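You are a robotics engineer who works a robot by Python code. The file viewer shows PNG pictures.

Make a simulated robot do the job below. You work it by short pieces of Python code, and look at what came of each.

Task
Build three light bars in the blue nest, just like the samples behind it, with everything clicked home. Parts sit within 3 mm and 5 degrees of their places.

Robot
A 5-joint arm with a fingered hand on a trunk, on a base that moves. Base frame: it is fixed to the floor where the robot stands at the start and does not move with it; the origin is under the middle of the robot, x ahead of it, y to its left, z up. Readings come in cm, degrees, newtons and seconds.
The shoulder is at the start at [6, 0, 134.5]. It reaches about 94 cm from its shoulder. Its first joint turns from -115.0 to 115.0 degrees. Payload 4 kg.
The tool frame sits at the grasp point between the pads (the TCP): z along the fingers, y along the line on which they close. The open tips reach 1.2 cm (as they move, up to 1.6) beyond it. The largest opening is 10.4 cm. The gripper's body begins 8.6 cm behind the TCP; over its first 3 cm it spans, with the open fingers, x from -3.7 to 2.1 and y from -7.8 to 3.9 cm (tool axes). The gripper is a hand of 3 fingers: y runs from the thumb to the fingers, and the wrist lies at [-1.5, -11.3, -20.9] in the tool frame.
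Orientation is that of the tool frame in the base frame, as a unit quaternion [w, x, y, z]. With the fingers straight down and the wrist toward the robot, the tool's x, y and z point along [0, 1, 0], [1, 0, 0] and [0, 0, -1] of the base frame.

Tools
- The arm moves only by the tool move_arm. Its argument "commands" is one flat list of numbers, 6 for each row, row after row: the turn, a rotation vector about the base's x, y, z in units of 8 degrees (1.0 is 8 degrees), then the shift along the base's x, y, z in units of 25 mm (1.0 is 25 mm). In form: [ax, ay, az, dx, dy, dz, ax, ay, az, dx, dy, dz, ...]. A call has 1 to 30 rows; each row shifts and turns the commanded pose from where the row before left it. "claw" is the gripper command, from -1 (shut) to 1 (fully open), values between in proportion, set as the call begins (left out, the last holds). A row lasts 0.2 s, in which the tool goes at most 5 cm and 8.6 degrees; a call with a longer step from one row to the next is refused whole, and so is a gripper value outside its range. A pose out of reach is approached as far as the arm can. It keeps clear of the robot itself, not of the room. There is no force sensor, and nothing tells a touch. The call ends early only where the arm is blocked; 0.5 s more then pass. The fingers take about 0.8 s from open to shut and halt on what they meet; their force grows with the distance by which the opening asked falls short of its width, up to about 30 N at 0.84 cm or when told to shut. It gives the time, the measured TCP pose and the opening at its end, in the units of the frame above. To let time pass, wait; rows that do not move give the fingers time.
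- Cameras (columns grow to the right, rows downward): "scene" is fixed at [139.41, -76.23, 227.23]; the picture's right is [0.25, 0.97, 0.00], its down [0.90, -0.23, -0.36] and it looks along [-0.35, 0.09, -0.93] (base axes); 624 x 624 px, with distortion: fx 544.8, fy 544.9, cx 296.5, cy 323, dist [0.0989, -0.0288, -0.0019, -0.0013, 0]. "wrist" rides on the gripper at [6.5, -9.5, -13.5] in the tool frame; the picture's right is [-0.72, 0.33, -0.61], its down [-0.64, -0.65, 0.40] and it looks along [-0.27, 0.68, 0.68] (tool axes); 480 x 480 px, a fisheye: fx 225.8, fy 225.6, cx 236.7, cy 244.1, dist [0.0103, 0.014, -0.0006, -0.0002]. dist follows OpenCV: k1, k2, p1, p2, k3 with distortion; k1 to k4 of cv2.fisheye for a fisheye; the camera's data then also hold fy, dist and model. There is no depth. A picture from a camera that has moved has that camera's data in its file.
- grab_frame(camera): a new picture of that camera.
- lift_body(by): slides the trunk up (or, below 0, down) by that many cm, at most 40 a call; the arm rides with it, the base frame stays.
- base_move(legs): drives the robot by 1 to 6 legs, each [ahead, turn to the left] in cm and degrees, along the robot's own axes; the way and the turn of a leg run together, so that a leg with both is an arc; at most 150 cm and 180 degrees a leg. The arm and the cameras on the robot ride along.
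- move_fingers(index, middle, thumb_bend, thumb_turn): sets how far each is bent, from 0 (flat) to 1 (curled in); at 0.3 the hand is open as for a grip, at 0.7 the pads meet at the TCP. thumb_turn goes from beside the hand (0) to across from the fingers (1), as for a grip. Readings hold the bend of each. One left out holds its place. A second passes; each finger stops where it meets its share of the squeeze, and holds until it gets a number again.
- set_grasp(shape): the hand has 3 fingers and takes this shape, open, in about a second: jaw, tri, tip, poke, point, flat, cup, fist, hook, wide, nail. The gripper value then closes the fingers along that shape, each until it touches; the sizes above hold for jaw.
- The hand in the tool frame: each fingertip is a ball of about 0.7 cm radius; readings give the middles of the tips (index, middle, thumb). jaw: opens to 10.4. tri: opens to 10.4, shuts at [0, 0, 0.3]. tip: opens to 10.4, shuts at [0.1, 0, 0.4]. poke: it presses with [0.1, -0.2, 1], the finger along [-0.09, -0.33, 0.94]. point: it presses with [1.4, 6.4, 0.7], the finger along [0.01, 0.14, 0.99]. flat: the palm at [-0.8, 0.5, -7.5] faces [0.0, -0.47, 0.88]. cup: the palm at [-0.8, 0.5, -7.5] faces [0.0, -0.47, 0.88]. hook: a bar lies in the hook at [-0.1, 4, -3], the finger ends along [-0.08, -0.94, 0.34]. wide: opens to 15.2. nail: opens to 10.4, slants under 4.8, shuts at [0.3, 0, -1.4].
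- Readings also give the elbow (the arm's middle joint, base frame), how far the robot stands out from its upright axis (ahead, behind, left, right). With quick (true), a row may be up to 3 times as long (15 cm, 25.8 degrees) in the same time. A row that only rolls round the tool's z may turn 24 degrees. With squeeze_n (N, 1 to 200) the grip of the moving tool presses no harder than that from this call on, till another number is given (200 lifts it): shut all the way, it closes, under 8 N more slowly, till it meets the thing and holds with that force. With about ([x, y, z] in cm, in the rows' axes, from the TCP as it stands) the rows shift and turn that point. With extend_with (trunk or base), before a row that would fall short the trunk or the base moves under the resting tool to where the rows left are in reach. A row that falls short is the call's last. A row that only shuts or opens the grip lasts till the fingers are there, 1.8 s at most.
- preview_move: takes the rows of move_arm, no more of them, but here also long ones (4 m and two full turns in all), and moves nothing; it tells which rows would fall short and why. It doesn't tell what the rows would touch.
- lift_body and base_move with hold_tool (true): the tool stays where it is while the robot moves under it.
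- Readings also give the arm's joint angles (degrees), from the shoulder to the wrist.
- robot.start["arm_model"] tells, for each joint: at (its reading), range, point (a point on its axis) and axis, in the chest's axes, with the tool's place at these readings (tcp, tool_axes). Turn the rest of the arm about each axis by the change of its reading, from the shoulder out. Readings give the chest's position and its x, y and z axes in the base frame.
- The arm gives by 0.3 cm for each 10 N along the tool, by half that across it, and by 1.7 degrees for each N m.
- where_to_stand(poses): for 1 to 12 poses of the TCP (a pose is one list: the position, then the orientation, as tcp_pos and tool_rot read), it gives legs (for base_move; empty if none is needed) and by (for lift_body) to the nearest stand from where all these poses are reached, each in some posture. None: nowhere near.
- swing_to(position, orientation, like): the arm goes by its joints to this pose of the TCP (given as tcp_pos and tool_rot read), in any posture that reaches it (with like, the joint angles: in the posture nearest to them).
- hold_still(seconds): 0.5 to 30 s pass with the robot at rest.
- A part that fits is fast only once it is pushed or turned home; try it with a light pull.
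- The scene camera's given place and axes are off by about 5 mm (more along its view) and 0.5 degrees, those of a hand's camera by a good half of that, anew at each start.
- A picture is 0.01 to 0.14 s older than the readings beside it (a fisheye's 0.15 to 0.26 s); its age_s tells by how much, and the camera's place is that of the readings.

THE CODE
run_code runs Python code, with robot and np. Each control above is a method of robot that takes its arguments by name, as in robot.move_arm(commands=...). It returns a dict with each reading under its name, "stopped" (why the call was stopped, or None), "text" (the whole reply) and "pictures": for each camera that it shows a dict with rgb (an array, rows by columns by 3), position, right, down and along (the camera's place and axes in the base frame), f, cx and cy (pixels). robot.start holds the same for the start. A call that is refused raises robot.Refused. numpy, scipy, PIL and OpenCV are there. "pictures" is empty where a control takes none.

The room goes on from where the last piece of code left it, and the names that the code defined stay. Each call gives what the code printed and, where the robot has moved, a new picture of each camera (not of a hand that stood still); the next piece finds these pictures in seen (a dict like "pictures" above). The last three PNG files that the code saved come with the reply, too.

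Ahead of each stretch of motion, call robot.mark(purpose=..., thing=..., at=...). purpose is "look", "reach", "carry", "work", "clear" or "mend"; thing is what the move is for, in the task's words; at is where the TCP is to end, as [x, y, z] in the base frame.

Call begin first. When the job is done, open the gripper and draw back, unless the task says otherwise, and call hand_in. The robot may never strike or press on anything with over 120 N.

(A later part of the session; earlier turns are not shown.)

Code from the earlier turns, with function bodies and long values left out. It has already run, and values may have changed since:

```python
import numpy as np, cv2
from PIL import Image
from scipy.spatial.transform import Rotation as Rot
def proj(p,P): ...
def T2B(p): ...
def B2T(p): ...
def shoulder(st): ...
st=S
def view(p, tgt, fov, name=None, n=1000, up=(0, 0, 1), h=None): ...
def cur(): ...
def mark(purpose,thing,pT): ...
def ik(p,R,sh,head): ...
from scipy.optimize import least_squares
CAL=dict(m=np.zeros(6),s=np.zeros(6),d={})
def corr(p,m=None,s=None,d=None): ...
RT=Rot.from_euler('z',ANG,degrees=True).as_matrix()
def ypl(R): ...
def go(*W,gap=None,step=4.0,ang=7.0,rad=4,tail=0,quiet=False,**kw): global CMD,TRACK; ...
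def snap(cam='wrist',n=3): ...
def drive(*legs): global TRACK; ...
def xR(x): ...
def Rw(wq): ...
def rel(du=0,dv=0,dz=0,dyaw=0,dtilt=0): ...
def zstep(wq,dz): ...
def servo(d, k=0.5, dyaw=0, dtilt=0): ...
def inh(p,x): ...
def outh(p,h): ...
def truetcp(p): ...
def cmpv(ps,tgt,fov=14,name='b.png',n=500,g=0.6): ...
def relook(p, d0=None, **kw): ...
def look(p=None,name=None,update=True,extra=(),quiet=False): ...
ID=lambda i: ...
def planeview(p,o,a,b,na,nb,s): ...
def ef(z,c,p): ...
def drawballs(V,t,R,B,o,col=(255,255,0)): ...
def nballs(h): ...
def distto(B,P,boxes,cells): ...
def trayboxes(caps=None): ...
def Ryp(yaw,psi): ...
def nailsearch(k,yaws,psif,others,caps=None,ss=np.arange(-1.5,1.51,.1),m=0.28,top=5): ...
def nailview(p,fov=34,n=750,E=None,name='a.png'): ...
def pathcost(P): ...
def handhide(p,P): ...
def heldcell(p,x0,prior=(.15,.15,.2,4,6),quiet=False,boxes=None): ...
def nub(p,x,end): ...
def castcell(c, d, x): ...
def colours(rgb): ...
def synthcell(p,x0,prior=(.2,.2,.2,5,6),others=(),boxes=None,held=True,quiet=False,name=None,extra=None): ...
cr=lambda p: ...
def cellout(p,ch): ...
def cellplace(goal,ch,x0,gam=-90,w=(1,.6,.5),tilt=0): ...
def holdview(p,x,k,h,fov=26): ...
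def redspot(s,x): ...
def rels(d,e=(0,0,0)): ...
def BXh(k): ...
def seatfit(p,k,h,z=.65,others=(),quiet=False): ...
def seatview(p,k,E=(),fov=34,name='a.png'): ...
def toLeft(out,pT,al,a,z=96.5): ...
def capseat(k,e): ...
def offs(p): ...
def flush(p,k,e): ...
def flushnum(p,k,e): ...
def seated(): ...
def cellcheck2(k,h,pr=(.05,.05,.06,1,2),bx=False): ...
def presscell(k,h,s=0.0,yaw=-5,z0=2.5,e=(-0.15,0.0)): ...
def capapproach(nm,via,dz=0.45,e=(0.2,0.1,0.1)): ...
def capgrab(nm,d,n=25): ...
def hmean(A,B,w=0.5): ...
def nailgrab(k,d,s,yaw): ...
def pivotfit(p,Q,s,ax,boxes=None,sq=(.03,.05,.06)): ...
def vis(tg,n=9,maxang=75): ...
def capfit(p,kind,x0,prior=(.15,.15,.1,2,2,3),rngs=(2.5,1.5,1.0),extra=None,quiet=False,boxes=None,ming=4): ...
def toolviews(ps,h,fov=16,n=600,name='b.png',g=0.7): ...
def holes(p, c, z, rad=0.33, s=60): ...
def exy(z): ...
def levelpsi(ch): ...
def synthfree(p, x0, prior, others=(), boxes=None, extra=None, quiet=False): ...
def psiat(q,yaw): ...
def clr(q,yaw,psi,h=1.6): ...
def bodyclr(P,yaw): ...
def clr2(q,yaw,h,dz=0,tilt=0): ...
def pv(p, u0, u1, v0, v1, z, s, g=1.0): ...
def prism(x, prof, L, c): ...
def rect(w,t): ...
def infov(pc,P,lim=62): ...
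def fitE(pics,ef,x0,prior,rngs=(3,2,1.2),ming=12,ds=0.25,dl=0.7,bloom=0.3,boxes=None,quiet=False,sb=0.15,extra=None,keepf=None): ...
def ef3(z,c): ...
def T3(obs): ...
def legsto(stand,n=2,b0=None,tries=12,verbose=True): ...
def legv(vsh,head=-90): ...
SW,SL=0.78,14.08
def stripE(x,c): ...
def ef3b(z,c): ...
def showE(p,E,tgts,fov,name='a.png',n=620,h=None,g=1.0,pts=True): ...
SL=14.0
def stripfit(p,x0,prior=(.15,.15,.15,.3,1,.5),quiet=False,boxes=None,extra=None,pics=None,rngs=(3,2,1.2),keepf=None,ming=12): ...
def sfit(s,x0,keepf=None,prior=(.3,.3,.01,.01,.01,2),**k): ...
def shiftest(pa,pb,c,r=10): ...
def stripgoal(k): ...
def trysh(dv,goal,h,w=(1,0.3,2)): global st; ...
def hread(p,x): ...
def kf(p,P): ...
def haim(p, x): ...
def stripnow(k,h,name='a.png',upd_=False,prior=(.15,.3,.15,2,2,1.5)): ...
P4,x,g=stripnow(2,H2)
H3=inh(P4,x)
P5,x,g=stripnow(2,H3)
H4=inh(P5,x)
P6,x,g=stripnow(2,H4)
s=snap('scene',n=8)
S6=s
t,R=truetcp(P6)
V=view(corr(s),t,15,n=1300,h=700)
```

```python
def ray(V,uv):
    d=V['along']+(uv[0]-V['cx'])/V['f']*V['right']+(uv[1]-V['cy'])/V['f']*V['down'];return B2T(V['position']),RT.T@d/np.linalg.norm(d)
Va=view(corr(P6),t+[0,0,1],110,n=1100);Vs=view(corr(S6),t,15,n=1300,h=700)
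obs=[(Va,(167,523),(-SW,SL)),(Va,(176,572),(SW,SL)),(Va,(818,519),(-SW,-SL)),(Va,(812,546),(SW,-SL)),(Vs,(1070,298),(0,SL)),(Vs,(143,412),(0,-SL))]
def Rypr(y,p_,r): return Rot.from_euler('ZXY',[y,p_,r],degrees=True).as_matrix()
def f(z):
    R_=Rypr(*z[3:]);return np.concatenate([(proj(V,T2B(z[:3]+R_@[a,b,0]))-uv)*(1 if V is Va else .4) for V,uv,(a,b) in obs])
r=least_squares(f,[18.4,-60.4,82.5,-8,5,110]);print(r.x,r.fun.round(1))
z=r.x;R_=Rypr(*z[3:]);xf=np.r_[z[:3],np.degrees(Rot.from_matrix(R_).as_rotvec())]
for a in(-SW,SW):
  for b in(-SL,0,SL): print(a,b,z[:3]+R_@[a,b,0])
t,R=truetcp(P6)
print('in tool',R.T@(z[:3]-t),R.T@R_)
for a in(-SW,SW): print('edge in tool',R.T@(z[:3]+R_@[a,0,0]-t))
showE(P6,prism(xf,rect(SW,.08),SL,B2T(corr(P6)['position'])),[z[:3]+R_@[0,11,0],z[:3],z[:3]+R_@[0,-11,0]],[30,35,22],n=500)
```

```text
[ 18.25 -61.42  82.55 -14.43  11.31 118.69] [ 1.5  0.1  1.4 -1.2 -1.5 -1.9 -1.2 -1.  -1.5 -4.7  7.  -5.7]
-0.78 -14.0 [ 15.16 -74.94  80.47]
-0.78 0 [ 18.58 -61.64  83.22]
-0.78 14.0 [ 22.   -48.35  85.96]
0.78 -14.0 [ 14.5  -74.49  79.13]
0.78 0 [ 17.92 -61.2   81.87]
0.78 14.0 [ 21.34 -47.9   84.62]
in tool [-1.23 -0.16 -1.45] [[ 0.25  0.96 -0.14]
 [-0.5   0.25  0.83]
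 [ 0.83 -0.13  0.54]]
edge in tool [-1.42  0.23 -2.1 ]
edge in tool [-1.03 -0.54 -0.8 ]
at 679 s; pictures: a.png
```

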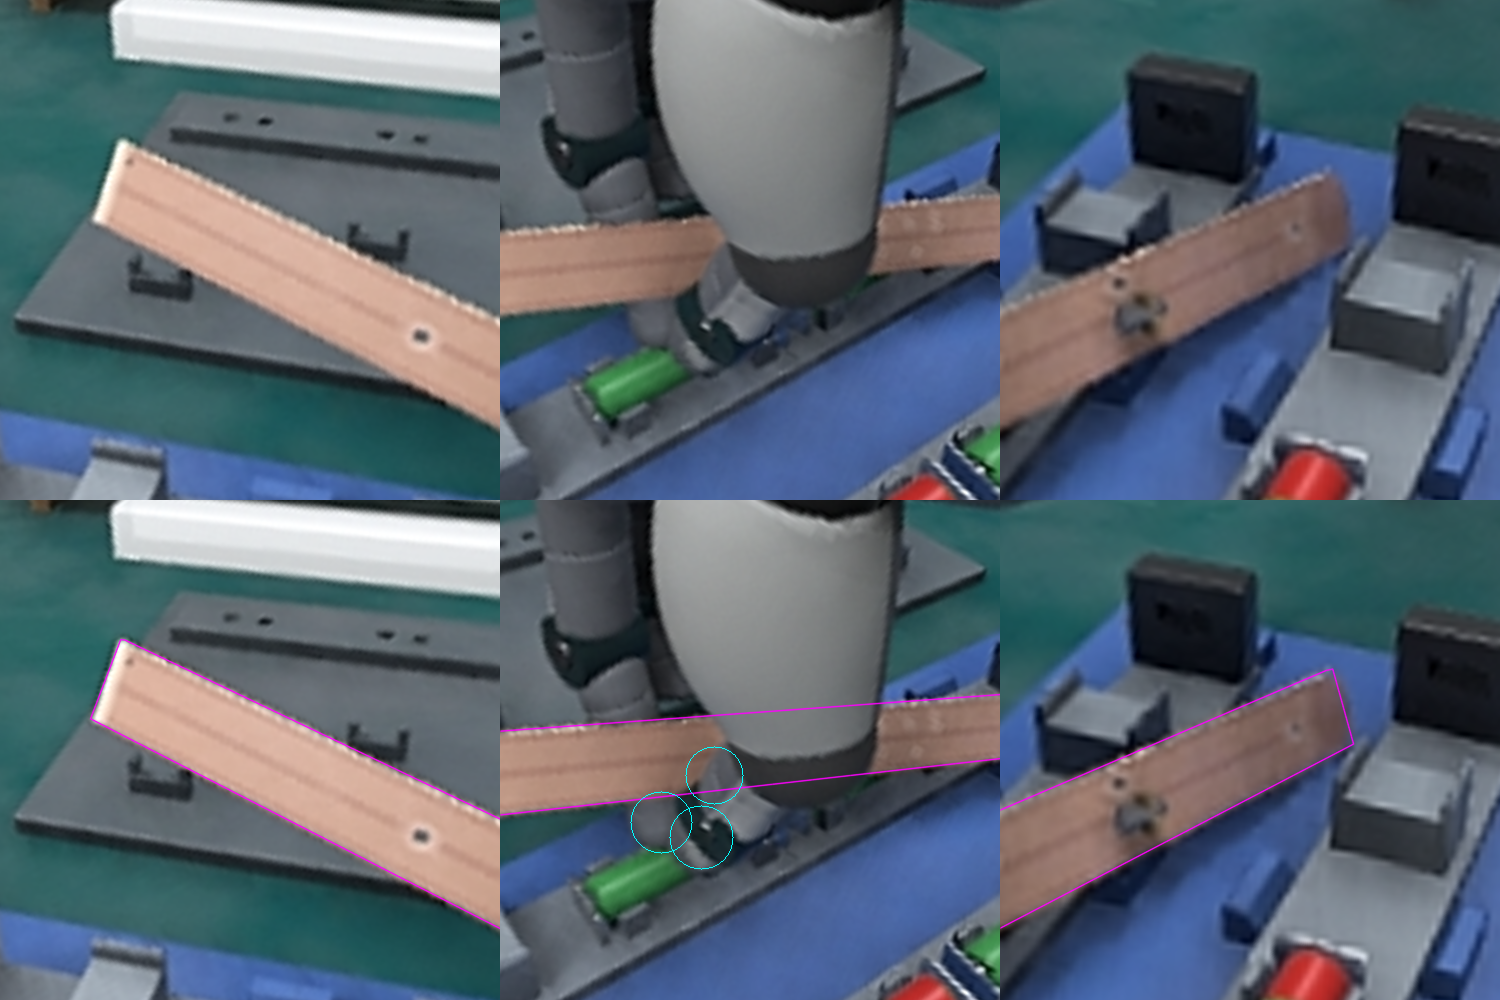

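```python
print(robot.start['arm_model'] if len(str(robot.start['arm_model']))<2500 else '')
print(st['text'] if 'text' in st else '')
# thumb outline projected on the plane tool x=0
t,R=truetcp(P6);cam=B2T(corr(P6)['position'])
im=planeview(P6,t+R@[0,-9,-13],R[:,1],R[:,2],15,16,55);im=((im/255.)**0.7*255).astype(np.uint8)
for y in range(-9,7): cv2.line(im,(int((y+9)*55),0),(int((y+9)*55),8),(255,255,0));cv2.putText(im,str(y),(int((y+9)*55),22),0,0.45,(255,255,0),1)
for z_ in range(-13,3): cv2.line(im,(0,int((z_+13)*55)),(8,int((z_+13)*55)),(255,255,0));cv2.putText(im,str(z_),(10,int((z_+13)*55)),0,0.45,(255,255,0),1)
Image.fromarray(im).save('a.png')
```

```text
{'at': [-36.23, 59.03, 0.0, 146.04, 0.0, -90.66, 2.49], 'range': [[-112.0, 112.0], [-18.0, 155.0], [0.0, 0.0], [2.0, 147.0], [0.0, 0.0], [-115.0, 115.0], [-172.0, 172.0]], 'point': [[6.0, -0.02, -9.99], [6.0, -0.02, 0.01], [13.04, 5.14, 5.25], [31.02, 18.31, 14.27], [29.87, 17.47, 2.41], [21.63, 11.44, -19.44], [26.77, 15.2, -22.33]], 'axis': [[0.0, 0.0002, -1.0], [-0.591, 0.8066, 0.0001], [0.0, 0.0, 0.0], [-0.591, 0.8066, 0.0001], [0.0, 0.0, 0.0], [-0.591, 0.8066, 0.0001], [0.7346, 0.5383, -0.4131]], 'slides': [False, False, False, False, False, False, False], 'tcp': [36.79, 24.6, -32.31], 'tool_axes': [[-0.576, 0.8165, 0.0397], [0.7285, 0.4907, 0.478], [0.3708, 0.3043, -0.8775]]}
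clock: 678.3
tcp_pos: [105.05, -60.91, 81.29]
tool_rot: [0.017, 0.74, 0.671, 0.044]
finger_gap: 0.7
shape: jaw
bend: [0.72, 0.69, 0.68, 1.0]
fingertips: [[0.63, 0.3, 0.27], [-1.16, 0.93, 0.31], [0.2, -0.62, 0.09]]
joint angles: [-93.1, 54.9, 0.0, 113.6, 0.0, -30.4, 3.6]
elbow: [81.14, -61.55, 135.01]
joints allow a turn about the tool's z of: [0.0, 0.0]
trunk travel left (down, up): [-69.8, 29.2]
robot x, y, heading: [51.61, -53.6, -95.7]
stands out: [28.6, 28.6, 58.5, 32.6]
chest position: [51.7, -54.08, 118.41]
chest axes: [[-0.1017, -0.9948, -0.0001], [0.9948, -0.1017, 0.0], [0.0, -0.0001, 1.0]]
at 679 s; pictures: a.png
```

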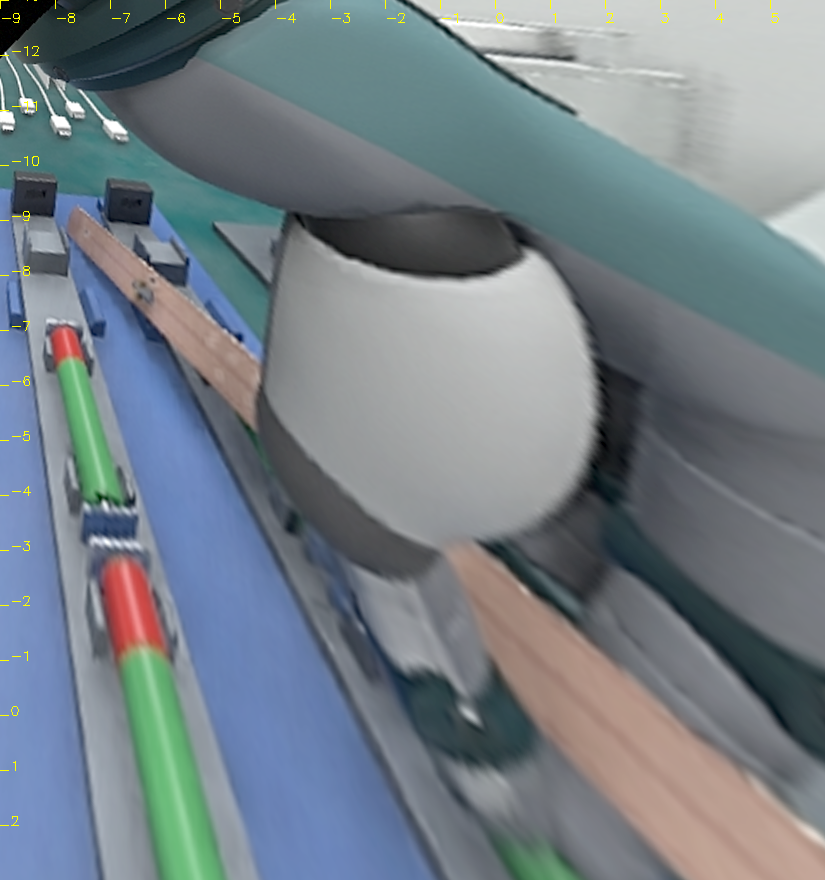

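```python
VT=np.array([0.4,-0.17,-1.0]);pr,Rr=cur();V0=B2T(pr)+RT.T@Rr@VT;print('V',V0)
def vpose(V,th,ph=-3.7):
    p=np.array(V,float)
    for i in range(3): p=np.array(V)-Rw([*p,th,ph])@VT
    return [*p,th,ph]
w1=vpose(V0+[0,0,0.4],44);w2=vpose(V0+[0,0,0.8],67);w3=vpose(V0+[0,0,0.95],85)
for w in (w1,w2,w3):
    print(np.round(w,2),ypl(RT@Rw(w)),ik(T2B(w[:3]),RT@Rw(w),shoulder(st),st['robot x, y, heading'][2]))
mark('mend','LED strip',w3)
go(w1,w2,step=0.6,ang=5,rad=0.5,tail=2)
def cage(z0,name='a.png',prior=(.5,.5,.5,5,5,10)):
    p=snap();look(p,update=False,quiet=True);s=snap('scene',n=6);t,R=truetcp(p)
    V=view(corr(p),t+[0,0,1],110,n=900,h=600);Vs=view(corr(s),t,15,n=900,h=500);V2=view(corr(p),t+[0,0,.7],35,n=600)
    o=np.zeros((1100,1500,3),np.uint8);o[:600,:900]=V['rgb'];o[600:,:900]=Vs['rgb'];o[:600,900:]=((V2['rgb']/255.)**0.7*255).astype(np.uint8)
    Image.fromarray(o).save(name);print('tcp',t,'tips',st['fingertips']);return p,s,V,Vs
P7,S7,Va,Vs=cage(z)
```

```text
V [ 18.24 -59.78  82.29]
[ 18.53 -60.14  81.7   44.    -3.7 ] [-0.55  6.93  2.59] [-92.95  54.4  114.77 -33.16   3.7 ]
[ 18.9  -60.12  82.28  67.    -3.7 ] [-0.99 29.9   3.93] [-92.95  63.47 119.33 -69.79   3.7 ]
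[ 19.11 -60.11  82.67  85.    -3.7 ] [-1.98 47.86  5.5 ] [-92.95  74.79 114.92 -94.71   3.7 ]
t 680.5 tcp [ 18.85 -60.24  82.34] yaw,tilt,lean [-0.75 29.62  3.66] gap 0.01 rows 9 err [-0.04 -0.12  0.06] rot [-0.23  0.28  0.11]
tcp [ 18.93 -60.13  82.33] tips [[0.87, -0.02, 0.3], [-1.09, 0.25, 0.29], [-0.17, -0.06, 0.19]]
at 681 s; pictures: scene, wrist, a.png
```

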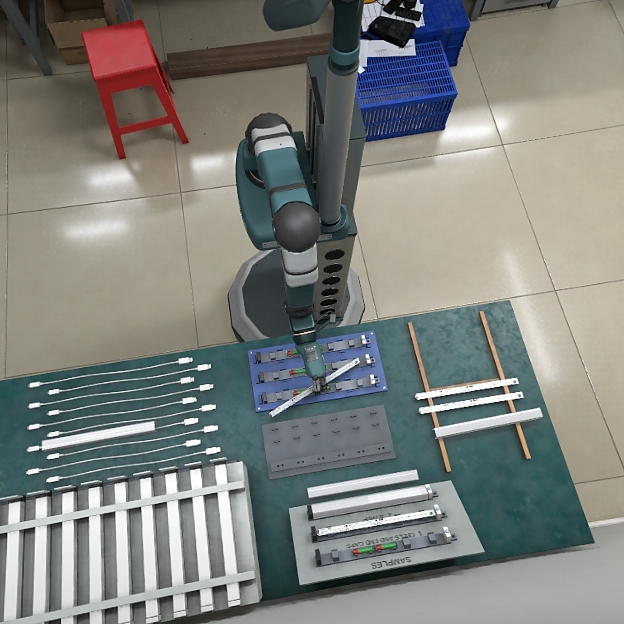

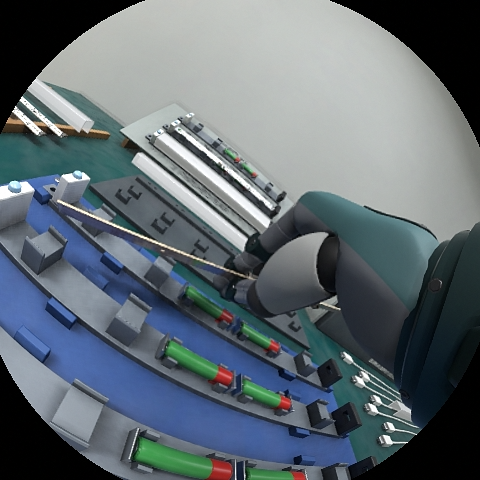

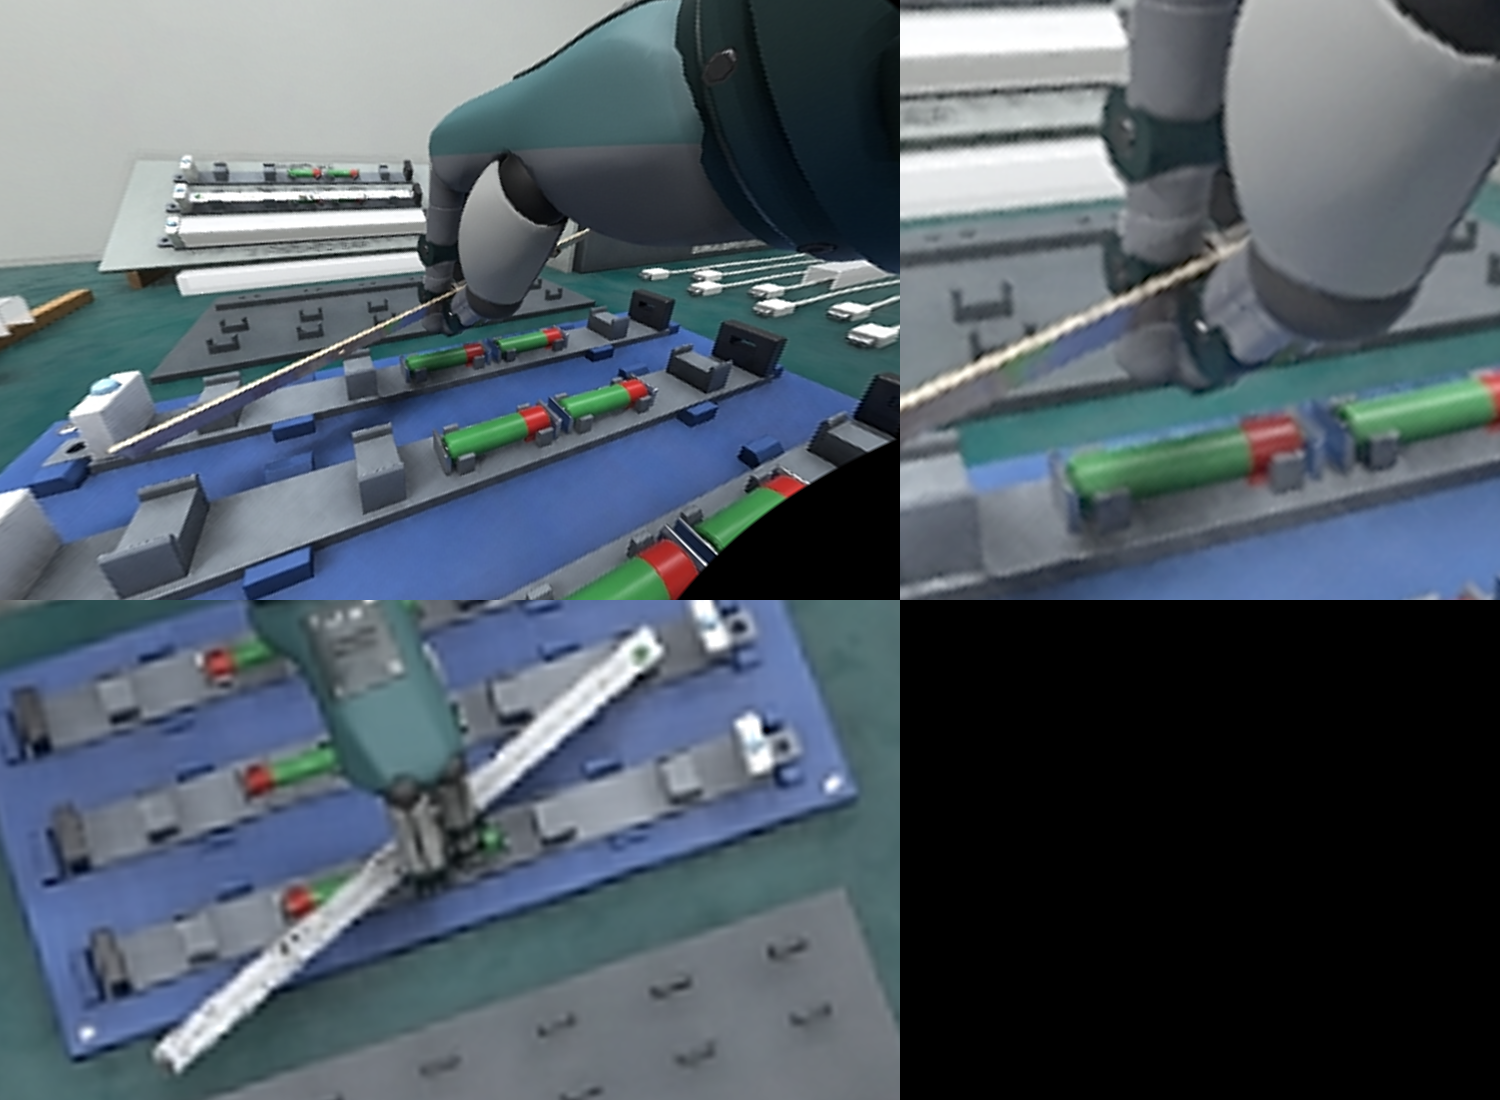

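```python
t,R=truetcp(P7)
obs=[(Va,(108,449),(-SW,SL)),(Va,(122,457),(SW,SL)),(Vs,(646,28),(-SW,SL)),(Vs,(665,55),(SW,SL)),(Vs,(156,447),(-SW,-SL)),(Vs,(177,473),(SW,-SL)),(Va,(596,227),(-SW,-SL))]
def f(z):
    R_=Rypr(*z[3:]);return np.concatenate([(proj(V,T2B(z[:3]+R_@[a,b,0]))-uv)*(1 if V is Va and b>0 else .1 if V is Va else .4) for V,uv,(a,b) in obs])
r=least_squares(f,[17.5,-60.4,83.3,24,-5,20]);print(r.x,r.fun.round(1))
z=r.x;R_=Rypr(*z[3:]);xf=np.r_[z[:3],np.degrees(Rot.from_matrix(R_).as_rotvec())]
def rep(xf,p):
    R_=xR(xf);t,R=truetcp(p);print('centre',xf[:3],'yaw,pitch,roll',Rot.from_matrix(R_).as_euler('ZXY',degrees=True))
    for a in(-SW,SW):
        print([np.round(xf[:3]+R_@[a,b,0],2).tolist() for b in(-SL,0,SL)])
    print('in tool',R.T@(xf[:3]-t),'\n',R.T@R_)
    for a in(-SW,SW): print('edge in tool',R.T@(xf[:3]+R_@[a,0,0]-t))
rep(xf,P7)
xf=fitE([S7],stripE,xf,(.3,.3,.01,.01,.01,2),bloom=0.15,sb=0.1,rngs=(2,1.5,1.2),keepf=kf);rep(xf,P7);R_=xR(xf)
showE(P7,prism(xf,rect(SW,.08),SL,B2T(corr(P7)['position'])),[xf[:3]+R_@[0,11,0],xf[:3],xf[:3]+R_@[0,-11,0]],[40,35,22],n=500,g=0.7)
showE(S7,stripE(xf,B2T(corr(S7)['position'])),[xf[:3]+R_@[0,-9,0.],xf[:3]+R_@[0,9,0]],[7,7],n=700,h=450,name='b.png')
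```

```text
[ 18.37 -61.49  82.62  22.59   0.79  44.48] [-0.7  0.2  1.4 -0.6 -0.2  0.3 -1.4 -0.3  2.3 -1.   1.5 -1.9 -0.1  3.6]
centre [ 18.37 -61.49  82.62] yaw,pitch,roll [22.59  0.79 44.48]
[[23.24, -74.63, 82.97], [17.86, -61.71, 83.16], [12.48, -48.78, 83.35]]
[[24.26, -74.19, 81.88], [18.88, -61.27, 82.07], [13.5, -48.34, 82.26]]
in tool [-1.33 -0.32 -0.6 ] 
 [[ 0.23  0.93  0.29]
 [ 0.22 -0.34  0.92]
 [ 0.95 -0.15 -0.28]]
edge in tool [-1.51 -0.5  -1.34]
edge in tool [-1.15 -0.15  0.14]
fit [ 18.27 -61.45  82.62  -8.03  44.04  21.77] 
 sd [0.02 0.04 0.01 0.01 0.01 0.1 ] bloom [0.07] n [59] mad 0.09
centre [ 18.27 -61.45  82.62] yaw,pitch,roll [22.62  0.8  44.48]
[[23.14, -74.59, 82.97], [17.76, -61.67, 83.16], [12.38, -48.75, 83.36]]
[[24.17, -74.15, 81.87], [18.78, -61.23, 82.07], [13.4, -48.3, 82.26]]
in tool [-1.29 -0.41 -0.65] 
 [[ 0.23  0.93  0.29]
 [ 0.22 -0.34  0.92]
 [ 0.95 -0.15 -0.28]]
edge in tool [-1.47 -0.58 -1.39]
edge in tool [-1.11 -0.24  0.09]
at 681 s; pictures: a.png, b.png
```

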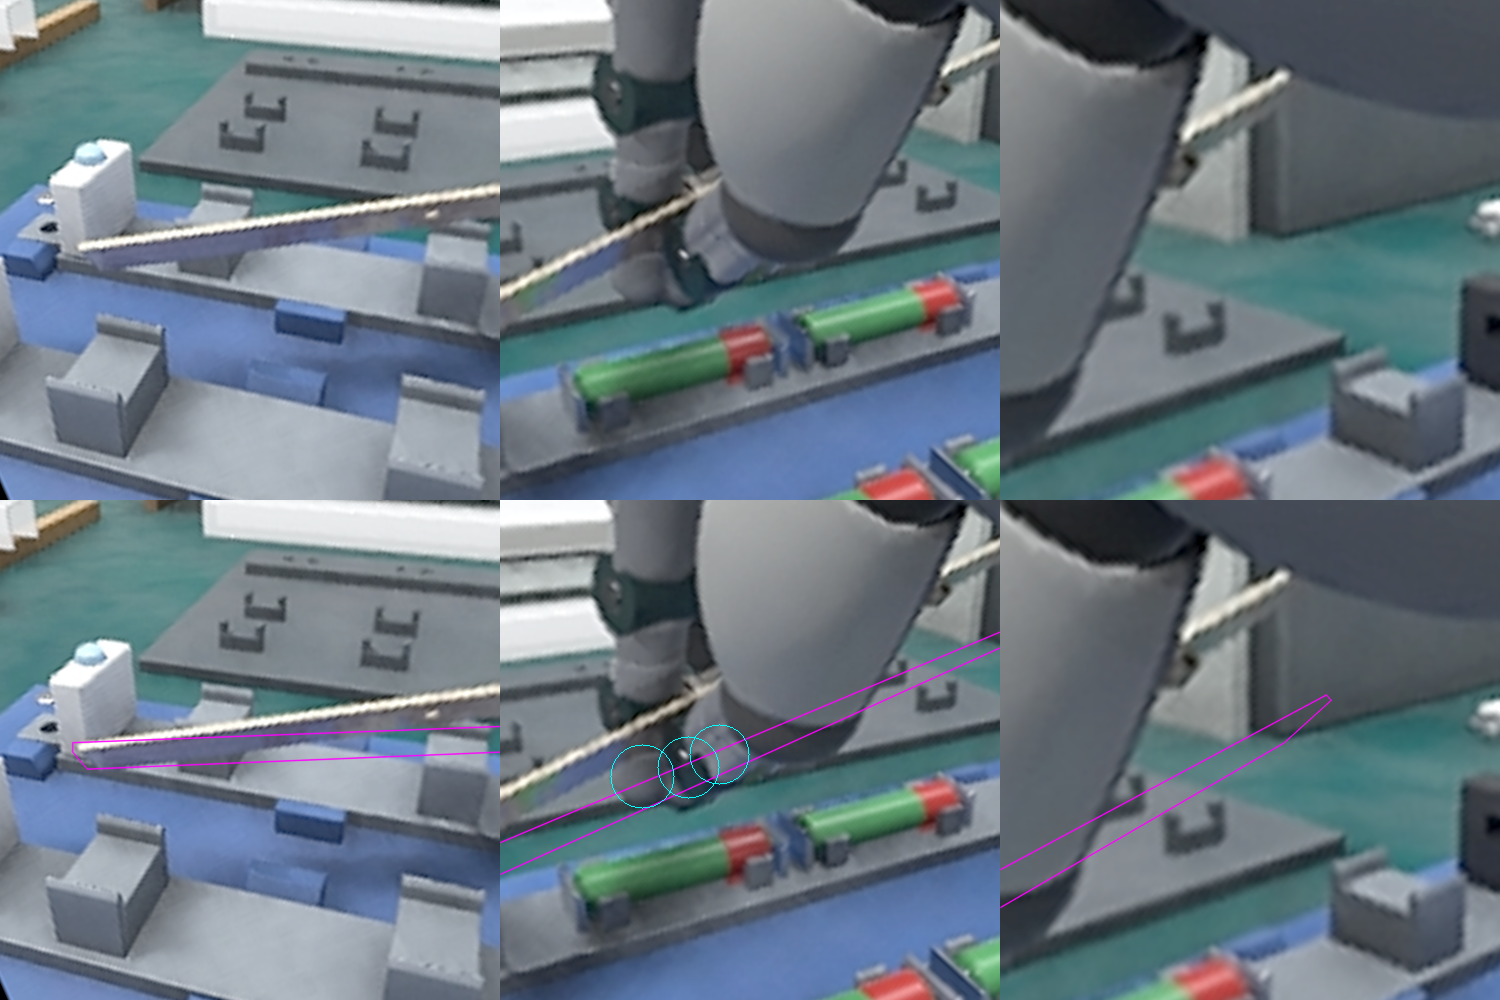

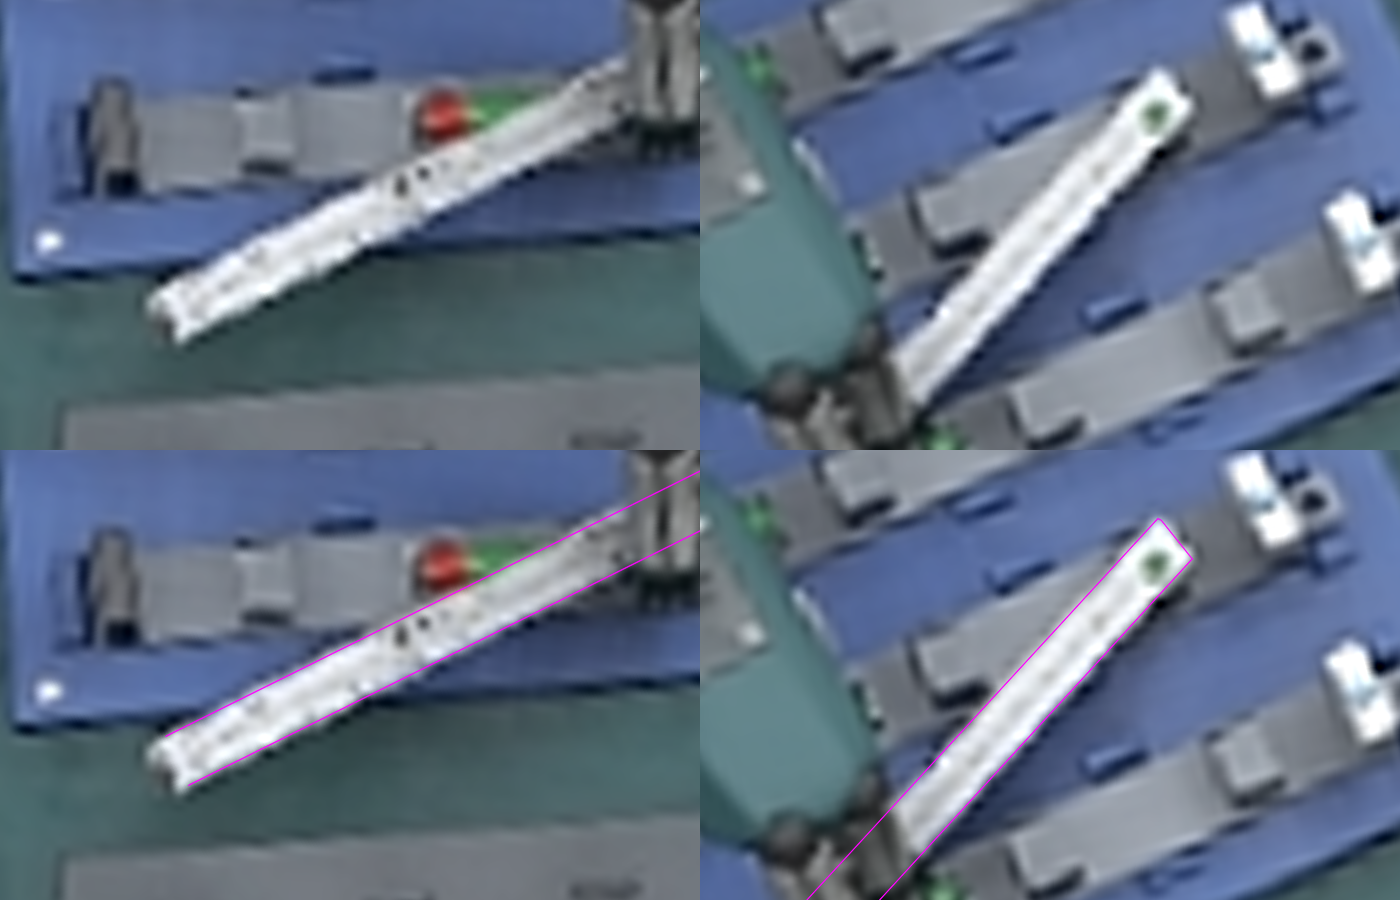

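```python
obs=obs[:6]
lines=[(Va,(300,365),-SW),(Va,(420,307),-SW),(Va,(585,232),-SW),(Va,(300,377),SW),(Va,(410,323),SW)]
def f(z):
    R_=Rypr(*z[3:]);r=[(proj(V,T2B(z[:3]+R_@[a,b,0]))-uv)*(1 if V is Va else .4) for V,uv,(a,b) in obs]
    for V,uv,a in lines:
        A=proj(V,T2B(z[:3]+R_@[a,SL,0]));B=proj(V,T2B(z[:3]+R_@[a,-SL,0]));d=(B-A)/np.linalg.norm(B-A);e=np.array(uv)-A;r.append([d[0]*e[1]-d[1]*e[0]])
    return np.concatenate(r)
r=least_squares(f,[17.5,-60.4,83.3,24,-5,40]);print(r.x,r.fun.round(1))
z=r.x;R_=Rypr(*z[3:]);xf=np.r_[z[:3],np.degrees(Rot.from_matrix(R_).as_rotvec())];rep(xf,P7)
showE(P7,prism(xf,rect(SW,.08),SL,B2T(corr(P7)['position'])),[xf[:3]+R_@[0,11,0],xf[:3],xf[:3]+R_@[0,-11,0]],[40,25,22],n=500,g=0.7)
V2=view(corr(P7),t+[0,0,1],18,n=900);Image.fromarray(((V2['rgb']/255.)**0.6*255).astype(np.uint8)).save('b.png')
print(st['bend'])
```

```text
[ 18.59 -61.38  83.88  23.91  -4.34  46.05] [-2.1  1.   4.5 -0.1 -0.4 -0.2 -2.4 -0.6  4.6 -2.2  3.3 -2.6  2.1 -1.6 -2.4  2.1  0.3]
centre [ 18.59 -61.38  83.88] yaw,pitch,roll [23.91 -4.34 46.05]
[[23.74, -74.32, 85.5], [18.08, -61.56, 84.44], [12.42, -48.79, 83.38]]
[[24.76, -73.96, 84.38], [19.1, -61.2, 83.32], [13.45, -48.43, 82.26]]
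in tool [-1.15  0.49 -1.58] 
 [[ 0.18  0.91  0.37]
 [ 0.21 -0.4   0.89]
 [ 0.96 -0.08 -0.27]]
edge in tool [-1.29  0.33 -2.33]
edge in tool [-1.01  0.66 -0.84]
[0.71, 0.72, 0.71, 1.0]
at 681 s; pictures: a.png, b.png
```

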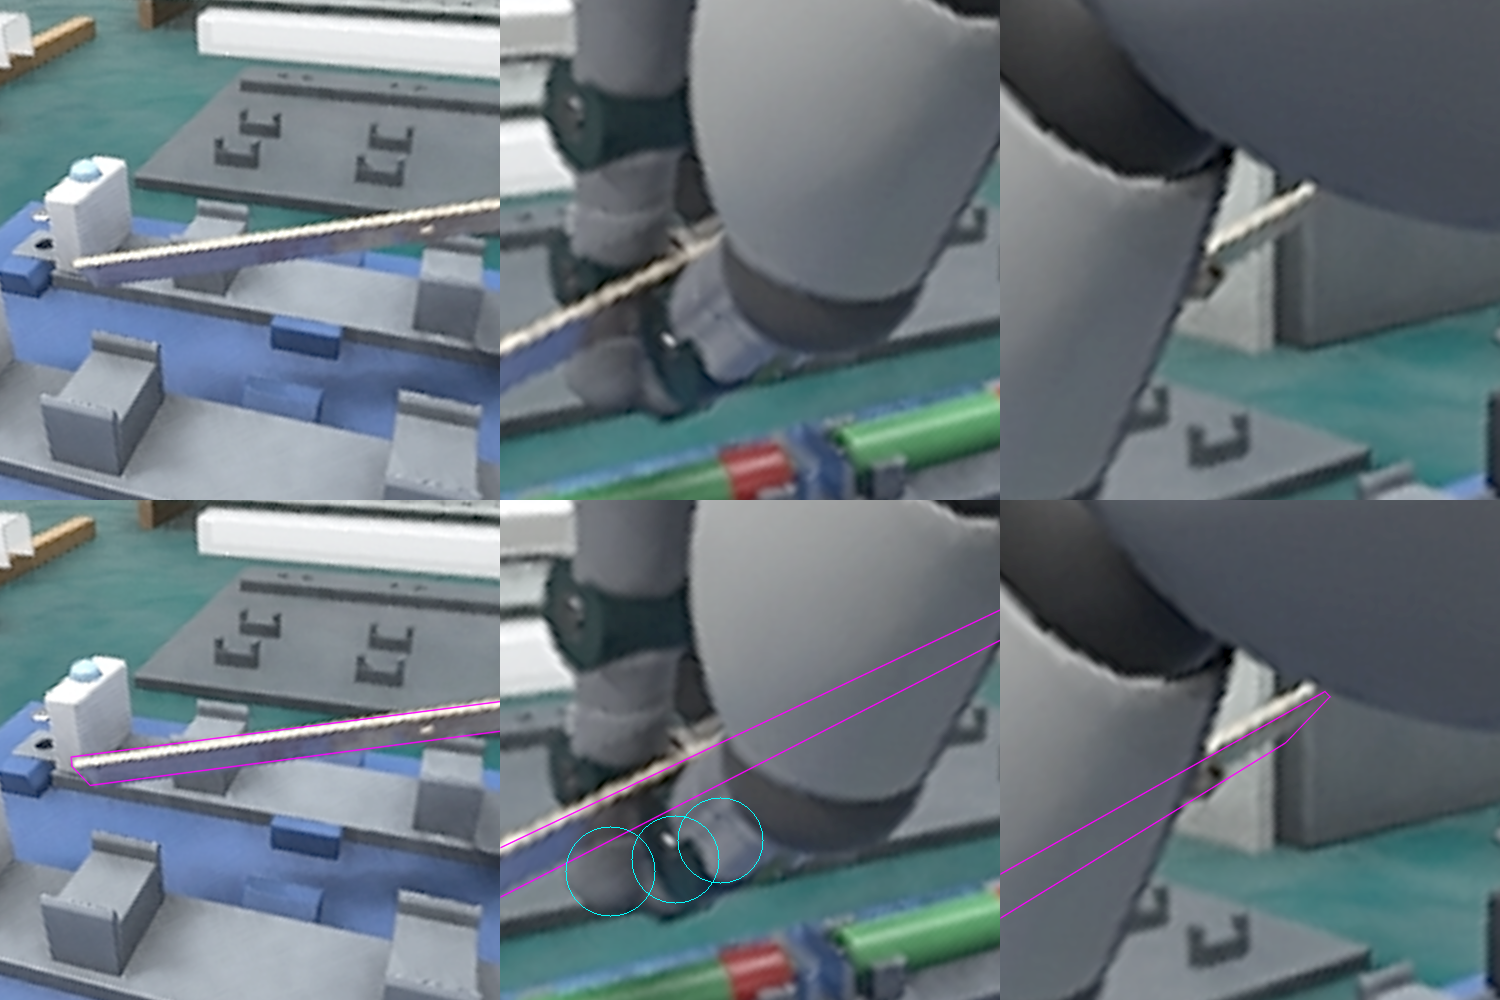

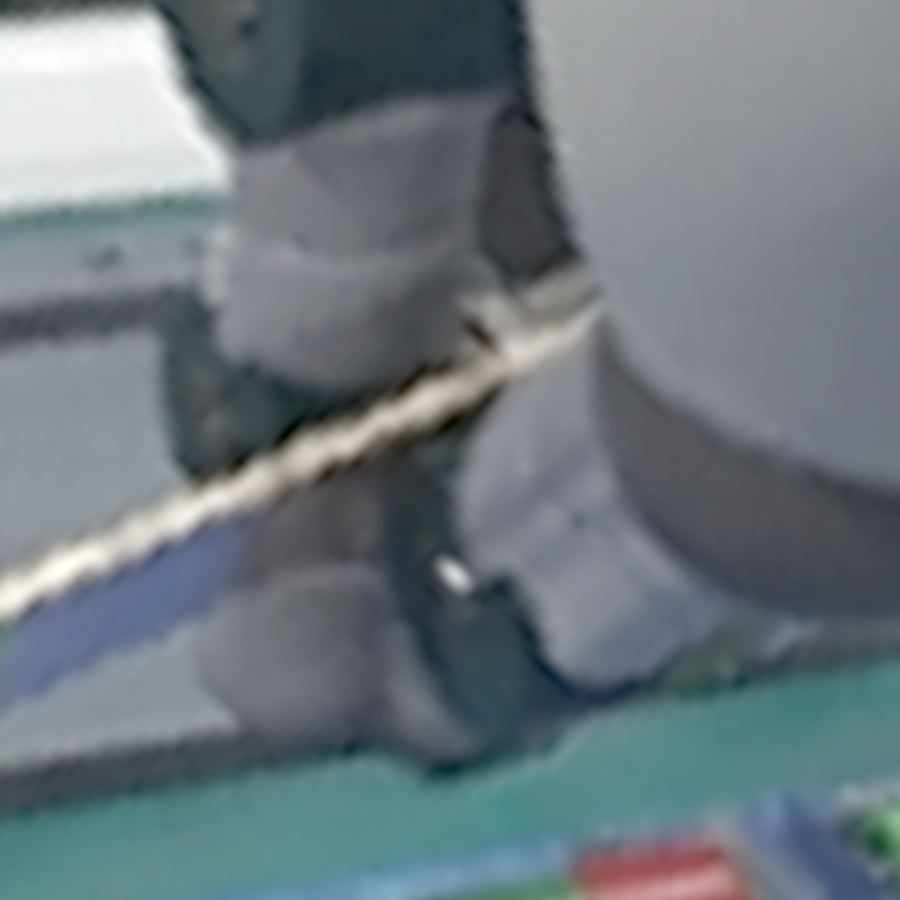

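```python
xf[2]+=0.1;HF=inh(P7,xf)
def strippose(w,h=None):
    h=h or HF;R=Rw(w);x=np.r_[np.array(w[:3])+R@h[0],np.degrees(Rot.from_matrix(R@h[1]).as_rotvec())];R_=xR(x)
    return np.round(x[:3],2),Rot.from_matrix(R_).as_euler('ZXY',degrees=True).round(1),[round((x[:3]+R_@[SW,b,0])[2],2) for b in(-SL,-9.7,0,9.7,SL)]
for th,ph in((67,-3.7),(67,-8),(55,-3.7),(55,-8),(55,-12),(48,-8),(48,-12)):
    w=[15.5,-62.8,79.2,th,ph];print(th,ph,ypl(RT@Rw(w)),strippose(w))
mark('mend','LED strip',[15.5,-19.3,79.3])
w=[16.5,-60.12,83.5,67,-5];print(strippose(w))
go(zstep(w2,0.9),w,step=1.5,rad=0.8,tail=1)
L=legv(-21.2);print(L);drive(L)
P8,S8,Va,Vs=cage(z)
```

```text
67 -3.7 [-3.85 29.9   3.93] (array([ 15.09, -64.03,  80.85]), array([20.9, -4.2, 45.7]), [np.float64(81.33), np.float64(81.01), np.float64(80.29), np.float64(79.58), np.float64(79.26)])
67 -8 [-8.07 29.53  8.47] (array([ 15.05, -64.13,  80.76]), array([18.9, -0.5, 44.3]), [np.float64(80.34), np.float64(80.3), np.float64(80.21), np.float64(80.13), np.float64(80.09)])
55 -3.7 [-3.55 17.92  3.18] (array([ 15.45, -64.04,  80.89]), array([21.3,  0.2, 56.9]), [np.float64(80.19), np.float64(80.21), np.float64(80.24), np.float64(80.27), np.float64(80.29)])
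55 -8 [-7.43 17.62  6.87] (array([ 15.38, -64.13,  80.82]), array([18.6,  3.5, 55.6]), [np.float64(79.32), np.float64(79.58), np.float64(80.17), np.float64(80.76), np.float64(81.02)])
55 -12 [-10.99  17.14  10.27] (array([ 15.32, -64.22,  80.74]), array([16.2,  6.6, 54.6]), [np.float64(78.5), np.float64(78.99), np.float64(80.11), np.float64(81.22), np.float64(81.71)])
48 -8 [-7.22 10.66  6.04] (array([ 15.58, -64.14,  80.82]), array([18.1,  5.8, 62.3]), [np.float64(78.72), np.float64(79.15), np.float64(80.13), np.float64(81.11), np.float64(81.54)])
48 -12 [-10.7   10.24   9.03] (array([ 15.51, -64.22,  80.74]), array([15.3,  8.6, 61.4]), [np.float64(77.97), np.float64(78.61), np.float64(80.07), np.float64(81.52), np.float64(82.16)])
(array([ 16.15, -61.4 ,  85.12]), array([23.3, -3.1, 45.3]), [np.float64(85.33), np.float64(85.1), np.float64(84.57), np.float64(84.04), np.float64(83.81)])
t 682.1 tcp [ 16.5  -60.32  83.52] yaw,tilt,lean [-2.17 29.93  5.16] gap 0.01 rows 5 err [ 0.   -0.2   0.02] rot [-0.13 -0.11 -0.08]
[-42.930802920340746, 0.5300000000000011]
t 684.9 tcpT [ 16.87 -18.04  83.51] al,th,ph,off [ 2.94 66.94 -4.85 -0.27] gap 0.01 shT [-35.   -22.4  118.51] head -90.23 q [-93.0, 61.3, 0.0, 124.7, 0.0, -73.1, 4.9]
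tcp [ 16.92 -18.25  83.48] tips [[0.5, -0.1, 0.29], [-1.2, 0.27, 0.38], [-0.28, 0.13, 0.11]]
at 685 s; pictures: scene, wrist, a.png
```

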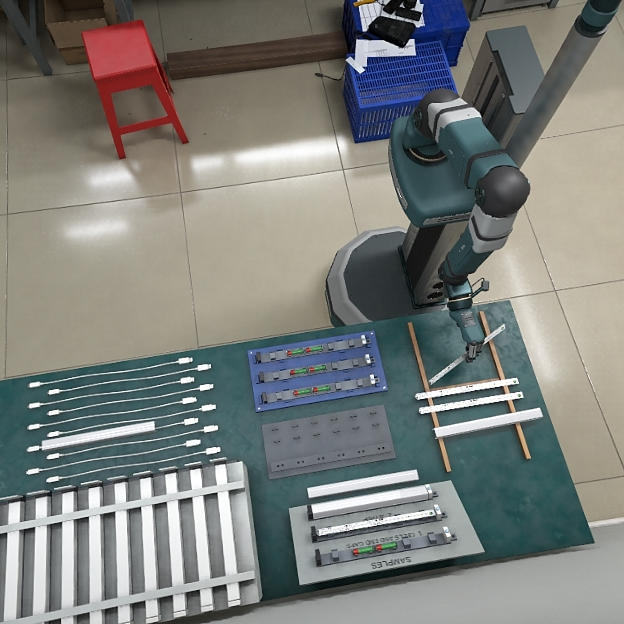

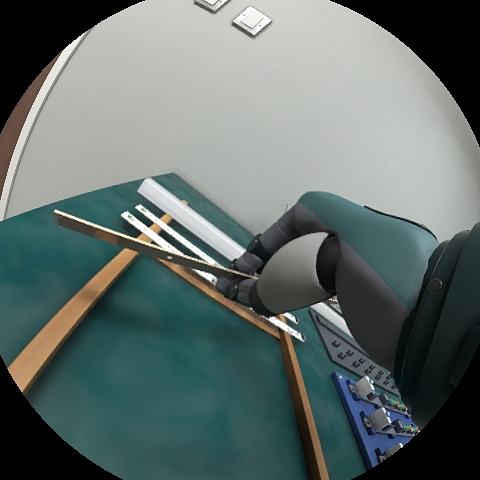

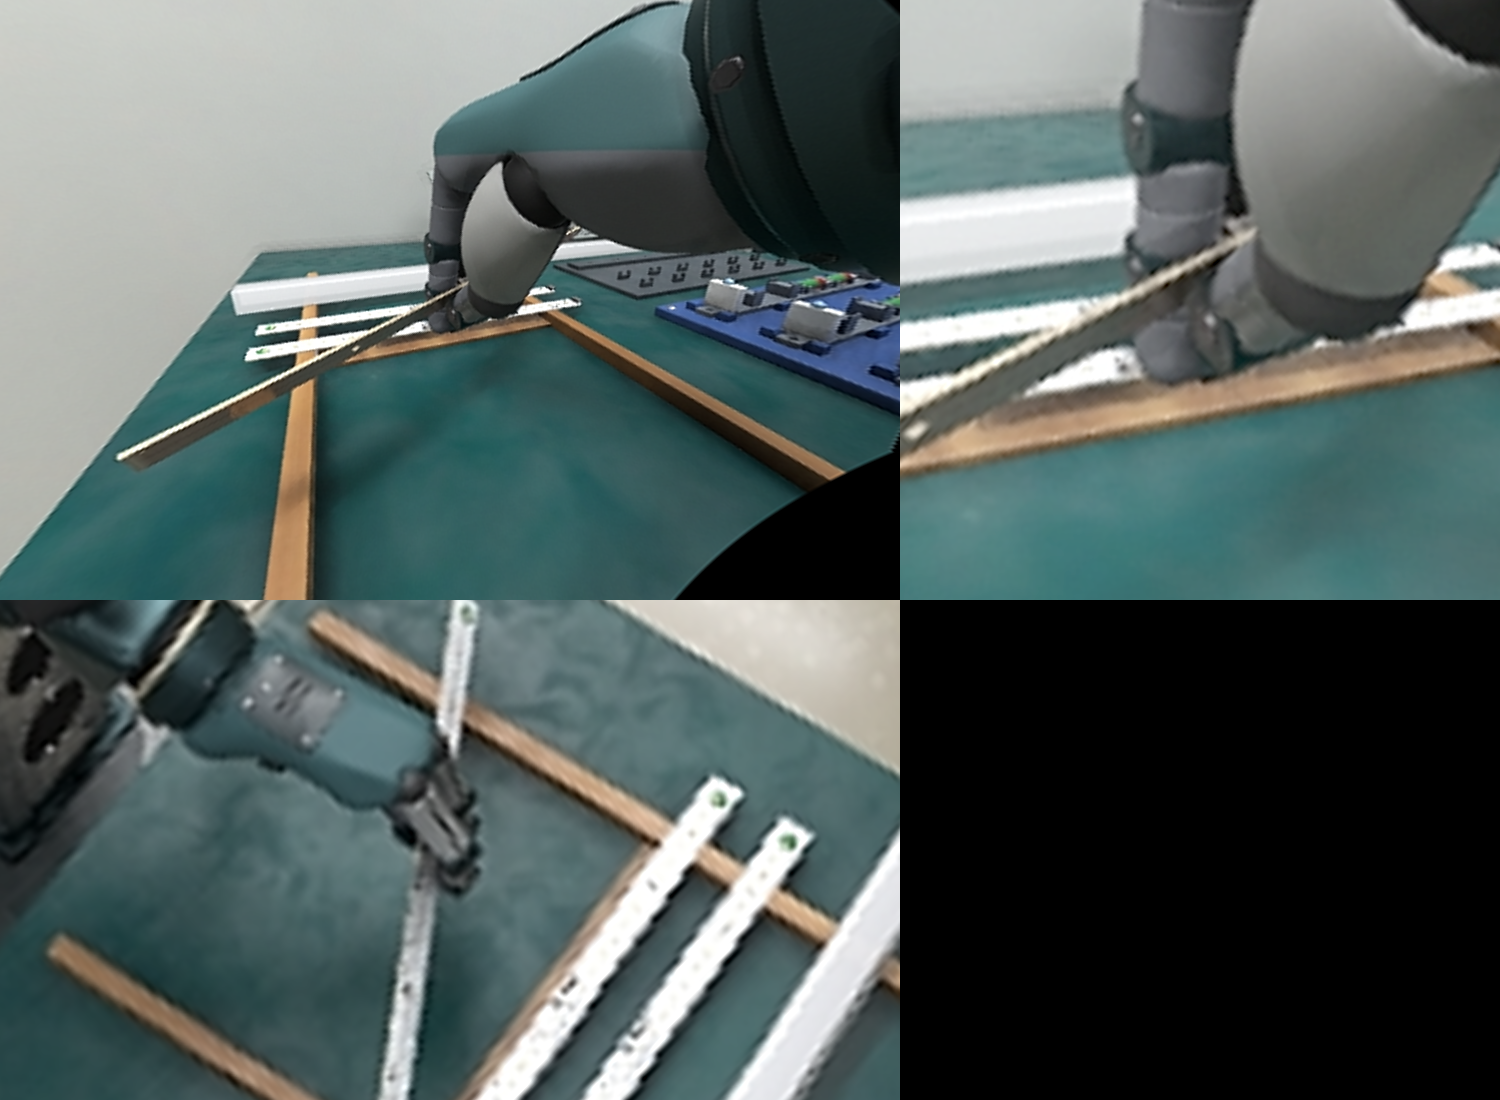

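```python
CAL['d'][P8['id']]=np.zeros(6)
t,R=truetcp(P8);Va=view(corr(P8),t+[0,0,1],110,n=1400,h=900);Image.fromarray(Va['rgb']).save('a.png')
Image.fromarray(pv(S8,0,32,-38,-2,79.1,30)).save('b.png')
x0=outh(P8,HF);xs=fitE([S8],stripE,x0,(1,1,.01,.01,.01,5),bloom=0.15,sb=0.1,rngs=(5,3,2,1.5,1.2),keepf=kf);rep(xs,P8)
R_=xR(xs);showE(S8,stripE(xs,B2T(corr(S8)['position'])),[xs[:3]],[14],n=700,h=700,name='c.png')
```

```text
fit [ 16.86 -19.88  85.18 -12.36  43.91  25.02] 
 sd [0.03 0.05 0.01 0.01 0.01 0.1 ] bloom [-0.06] n [59] mad 0.10
centre [ 16.86 -19.88  85.18] yaw,pitch,roll [27.16 -1.79 45.21]
[[22.75, -32.57, 86.17], [16.36, -20.12, 85.73], [9.98, -7.67, 85.3]]
[[23.75, -32.1, 85.06], [17.36, -19.65, 84.63], [10.97, -7.2, 84.19]]
in tool [-1.67  0.77 -1.59] 
 [[ 0.24  0.89  0.39]
 [ 0.19 -0.43  0.88]
 [ 0.95 -0.13 -0.27]]
edge in tool [-1.85  0.62 -2.33]
edge in tool [-1.48  0.92 -0.85]
at 685 s; pictures: a.png, b.png, c.png
```

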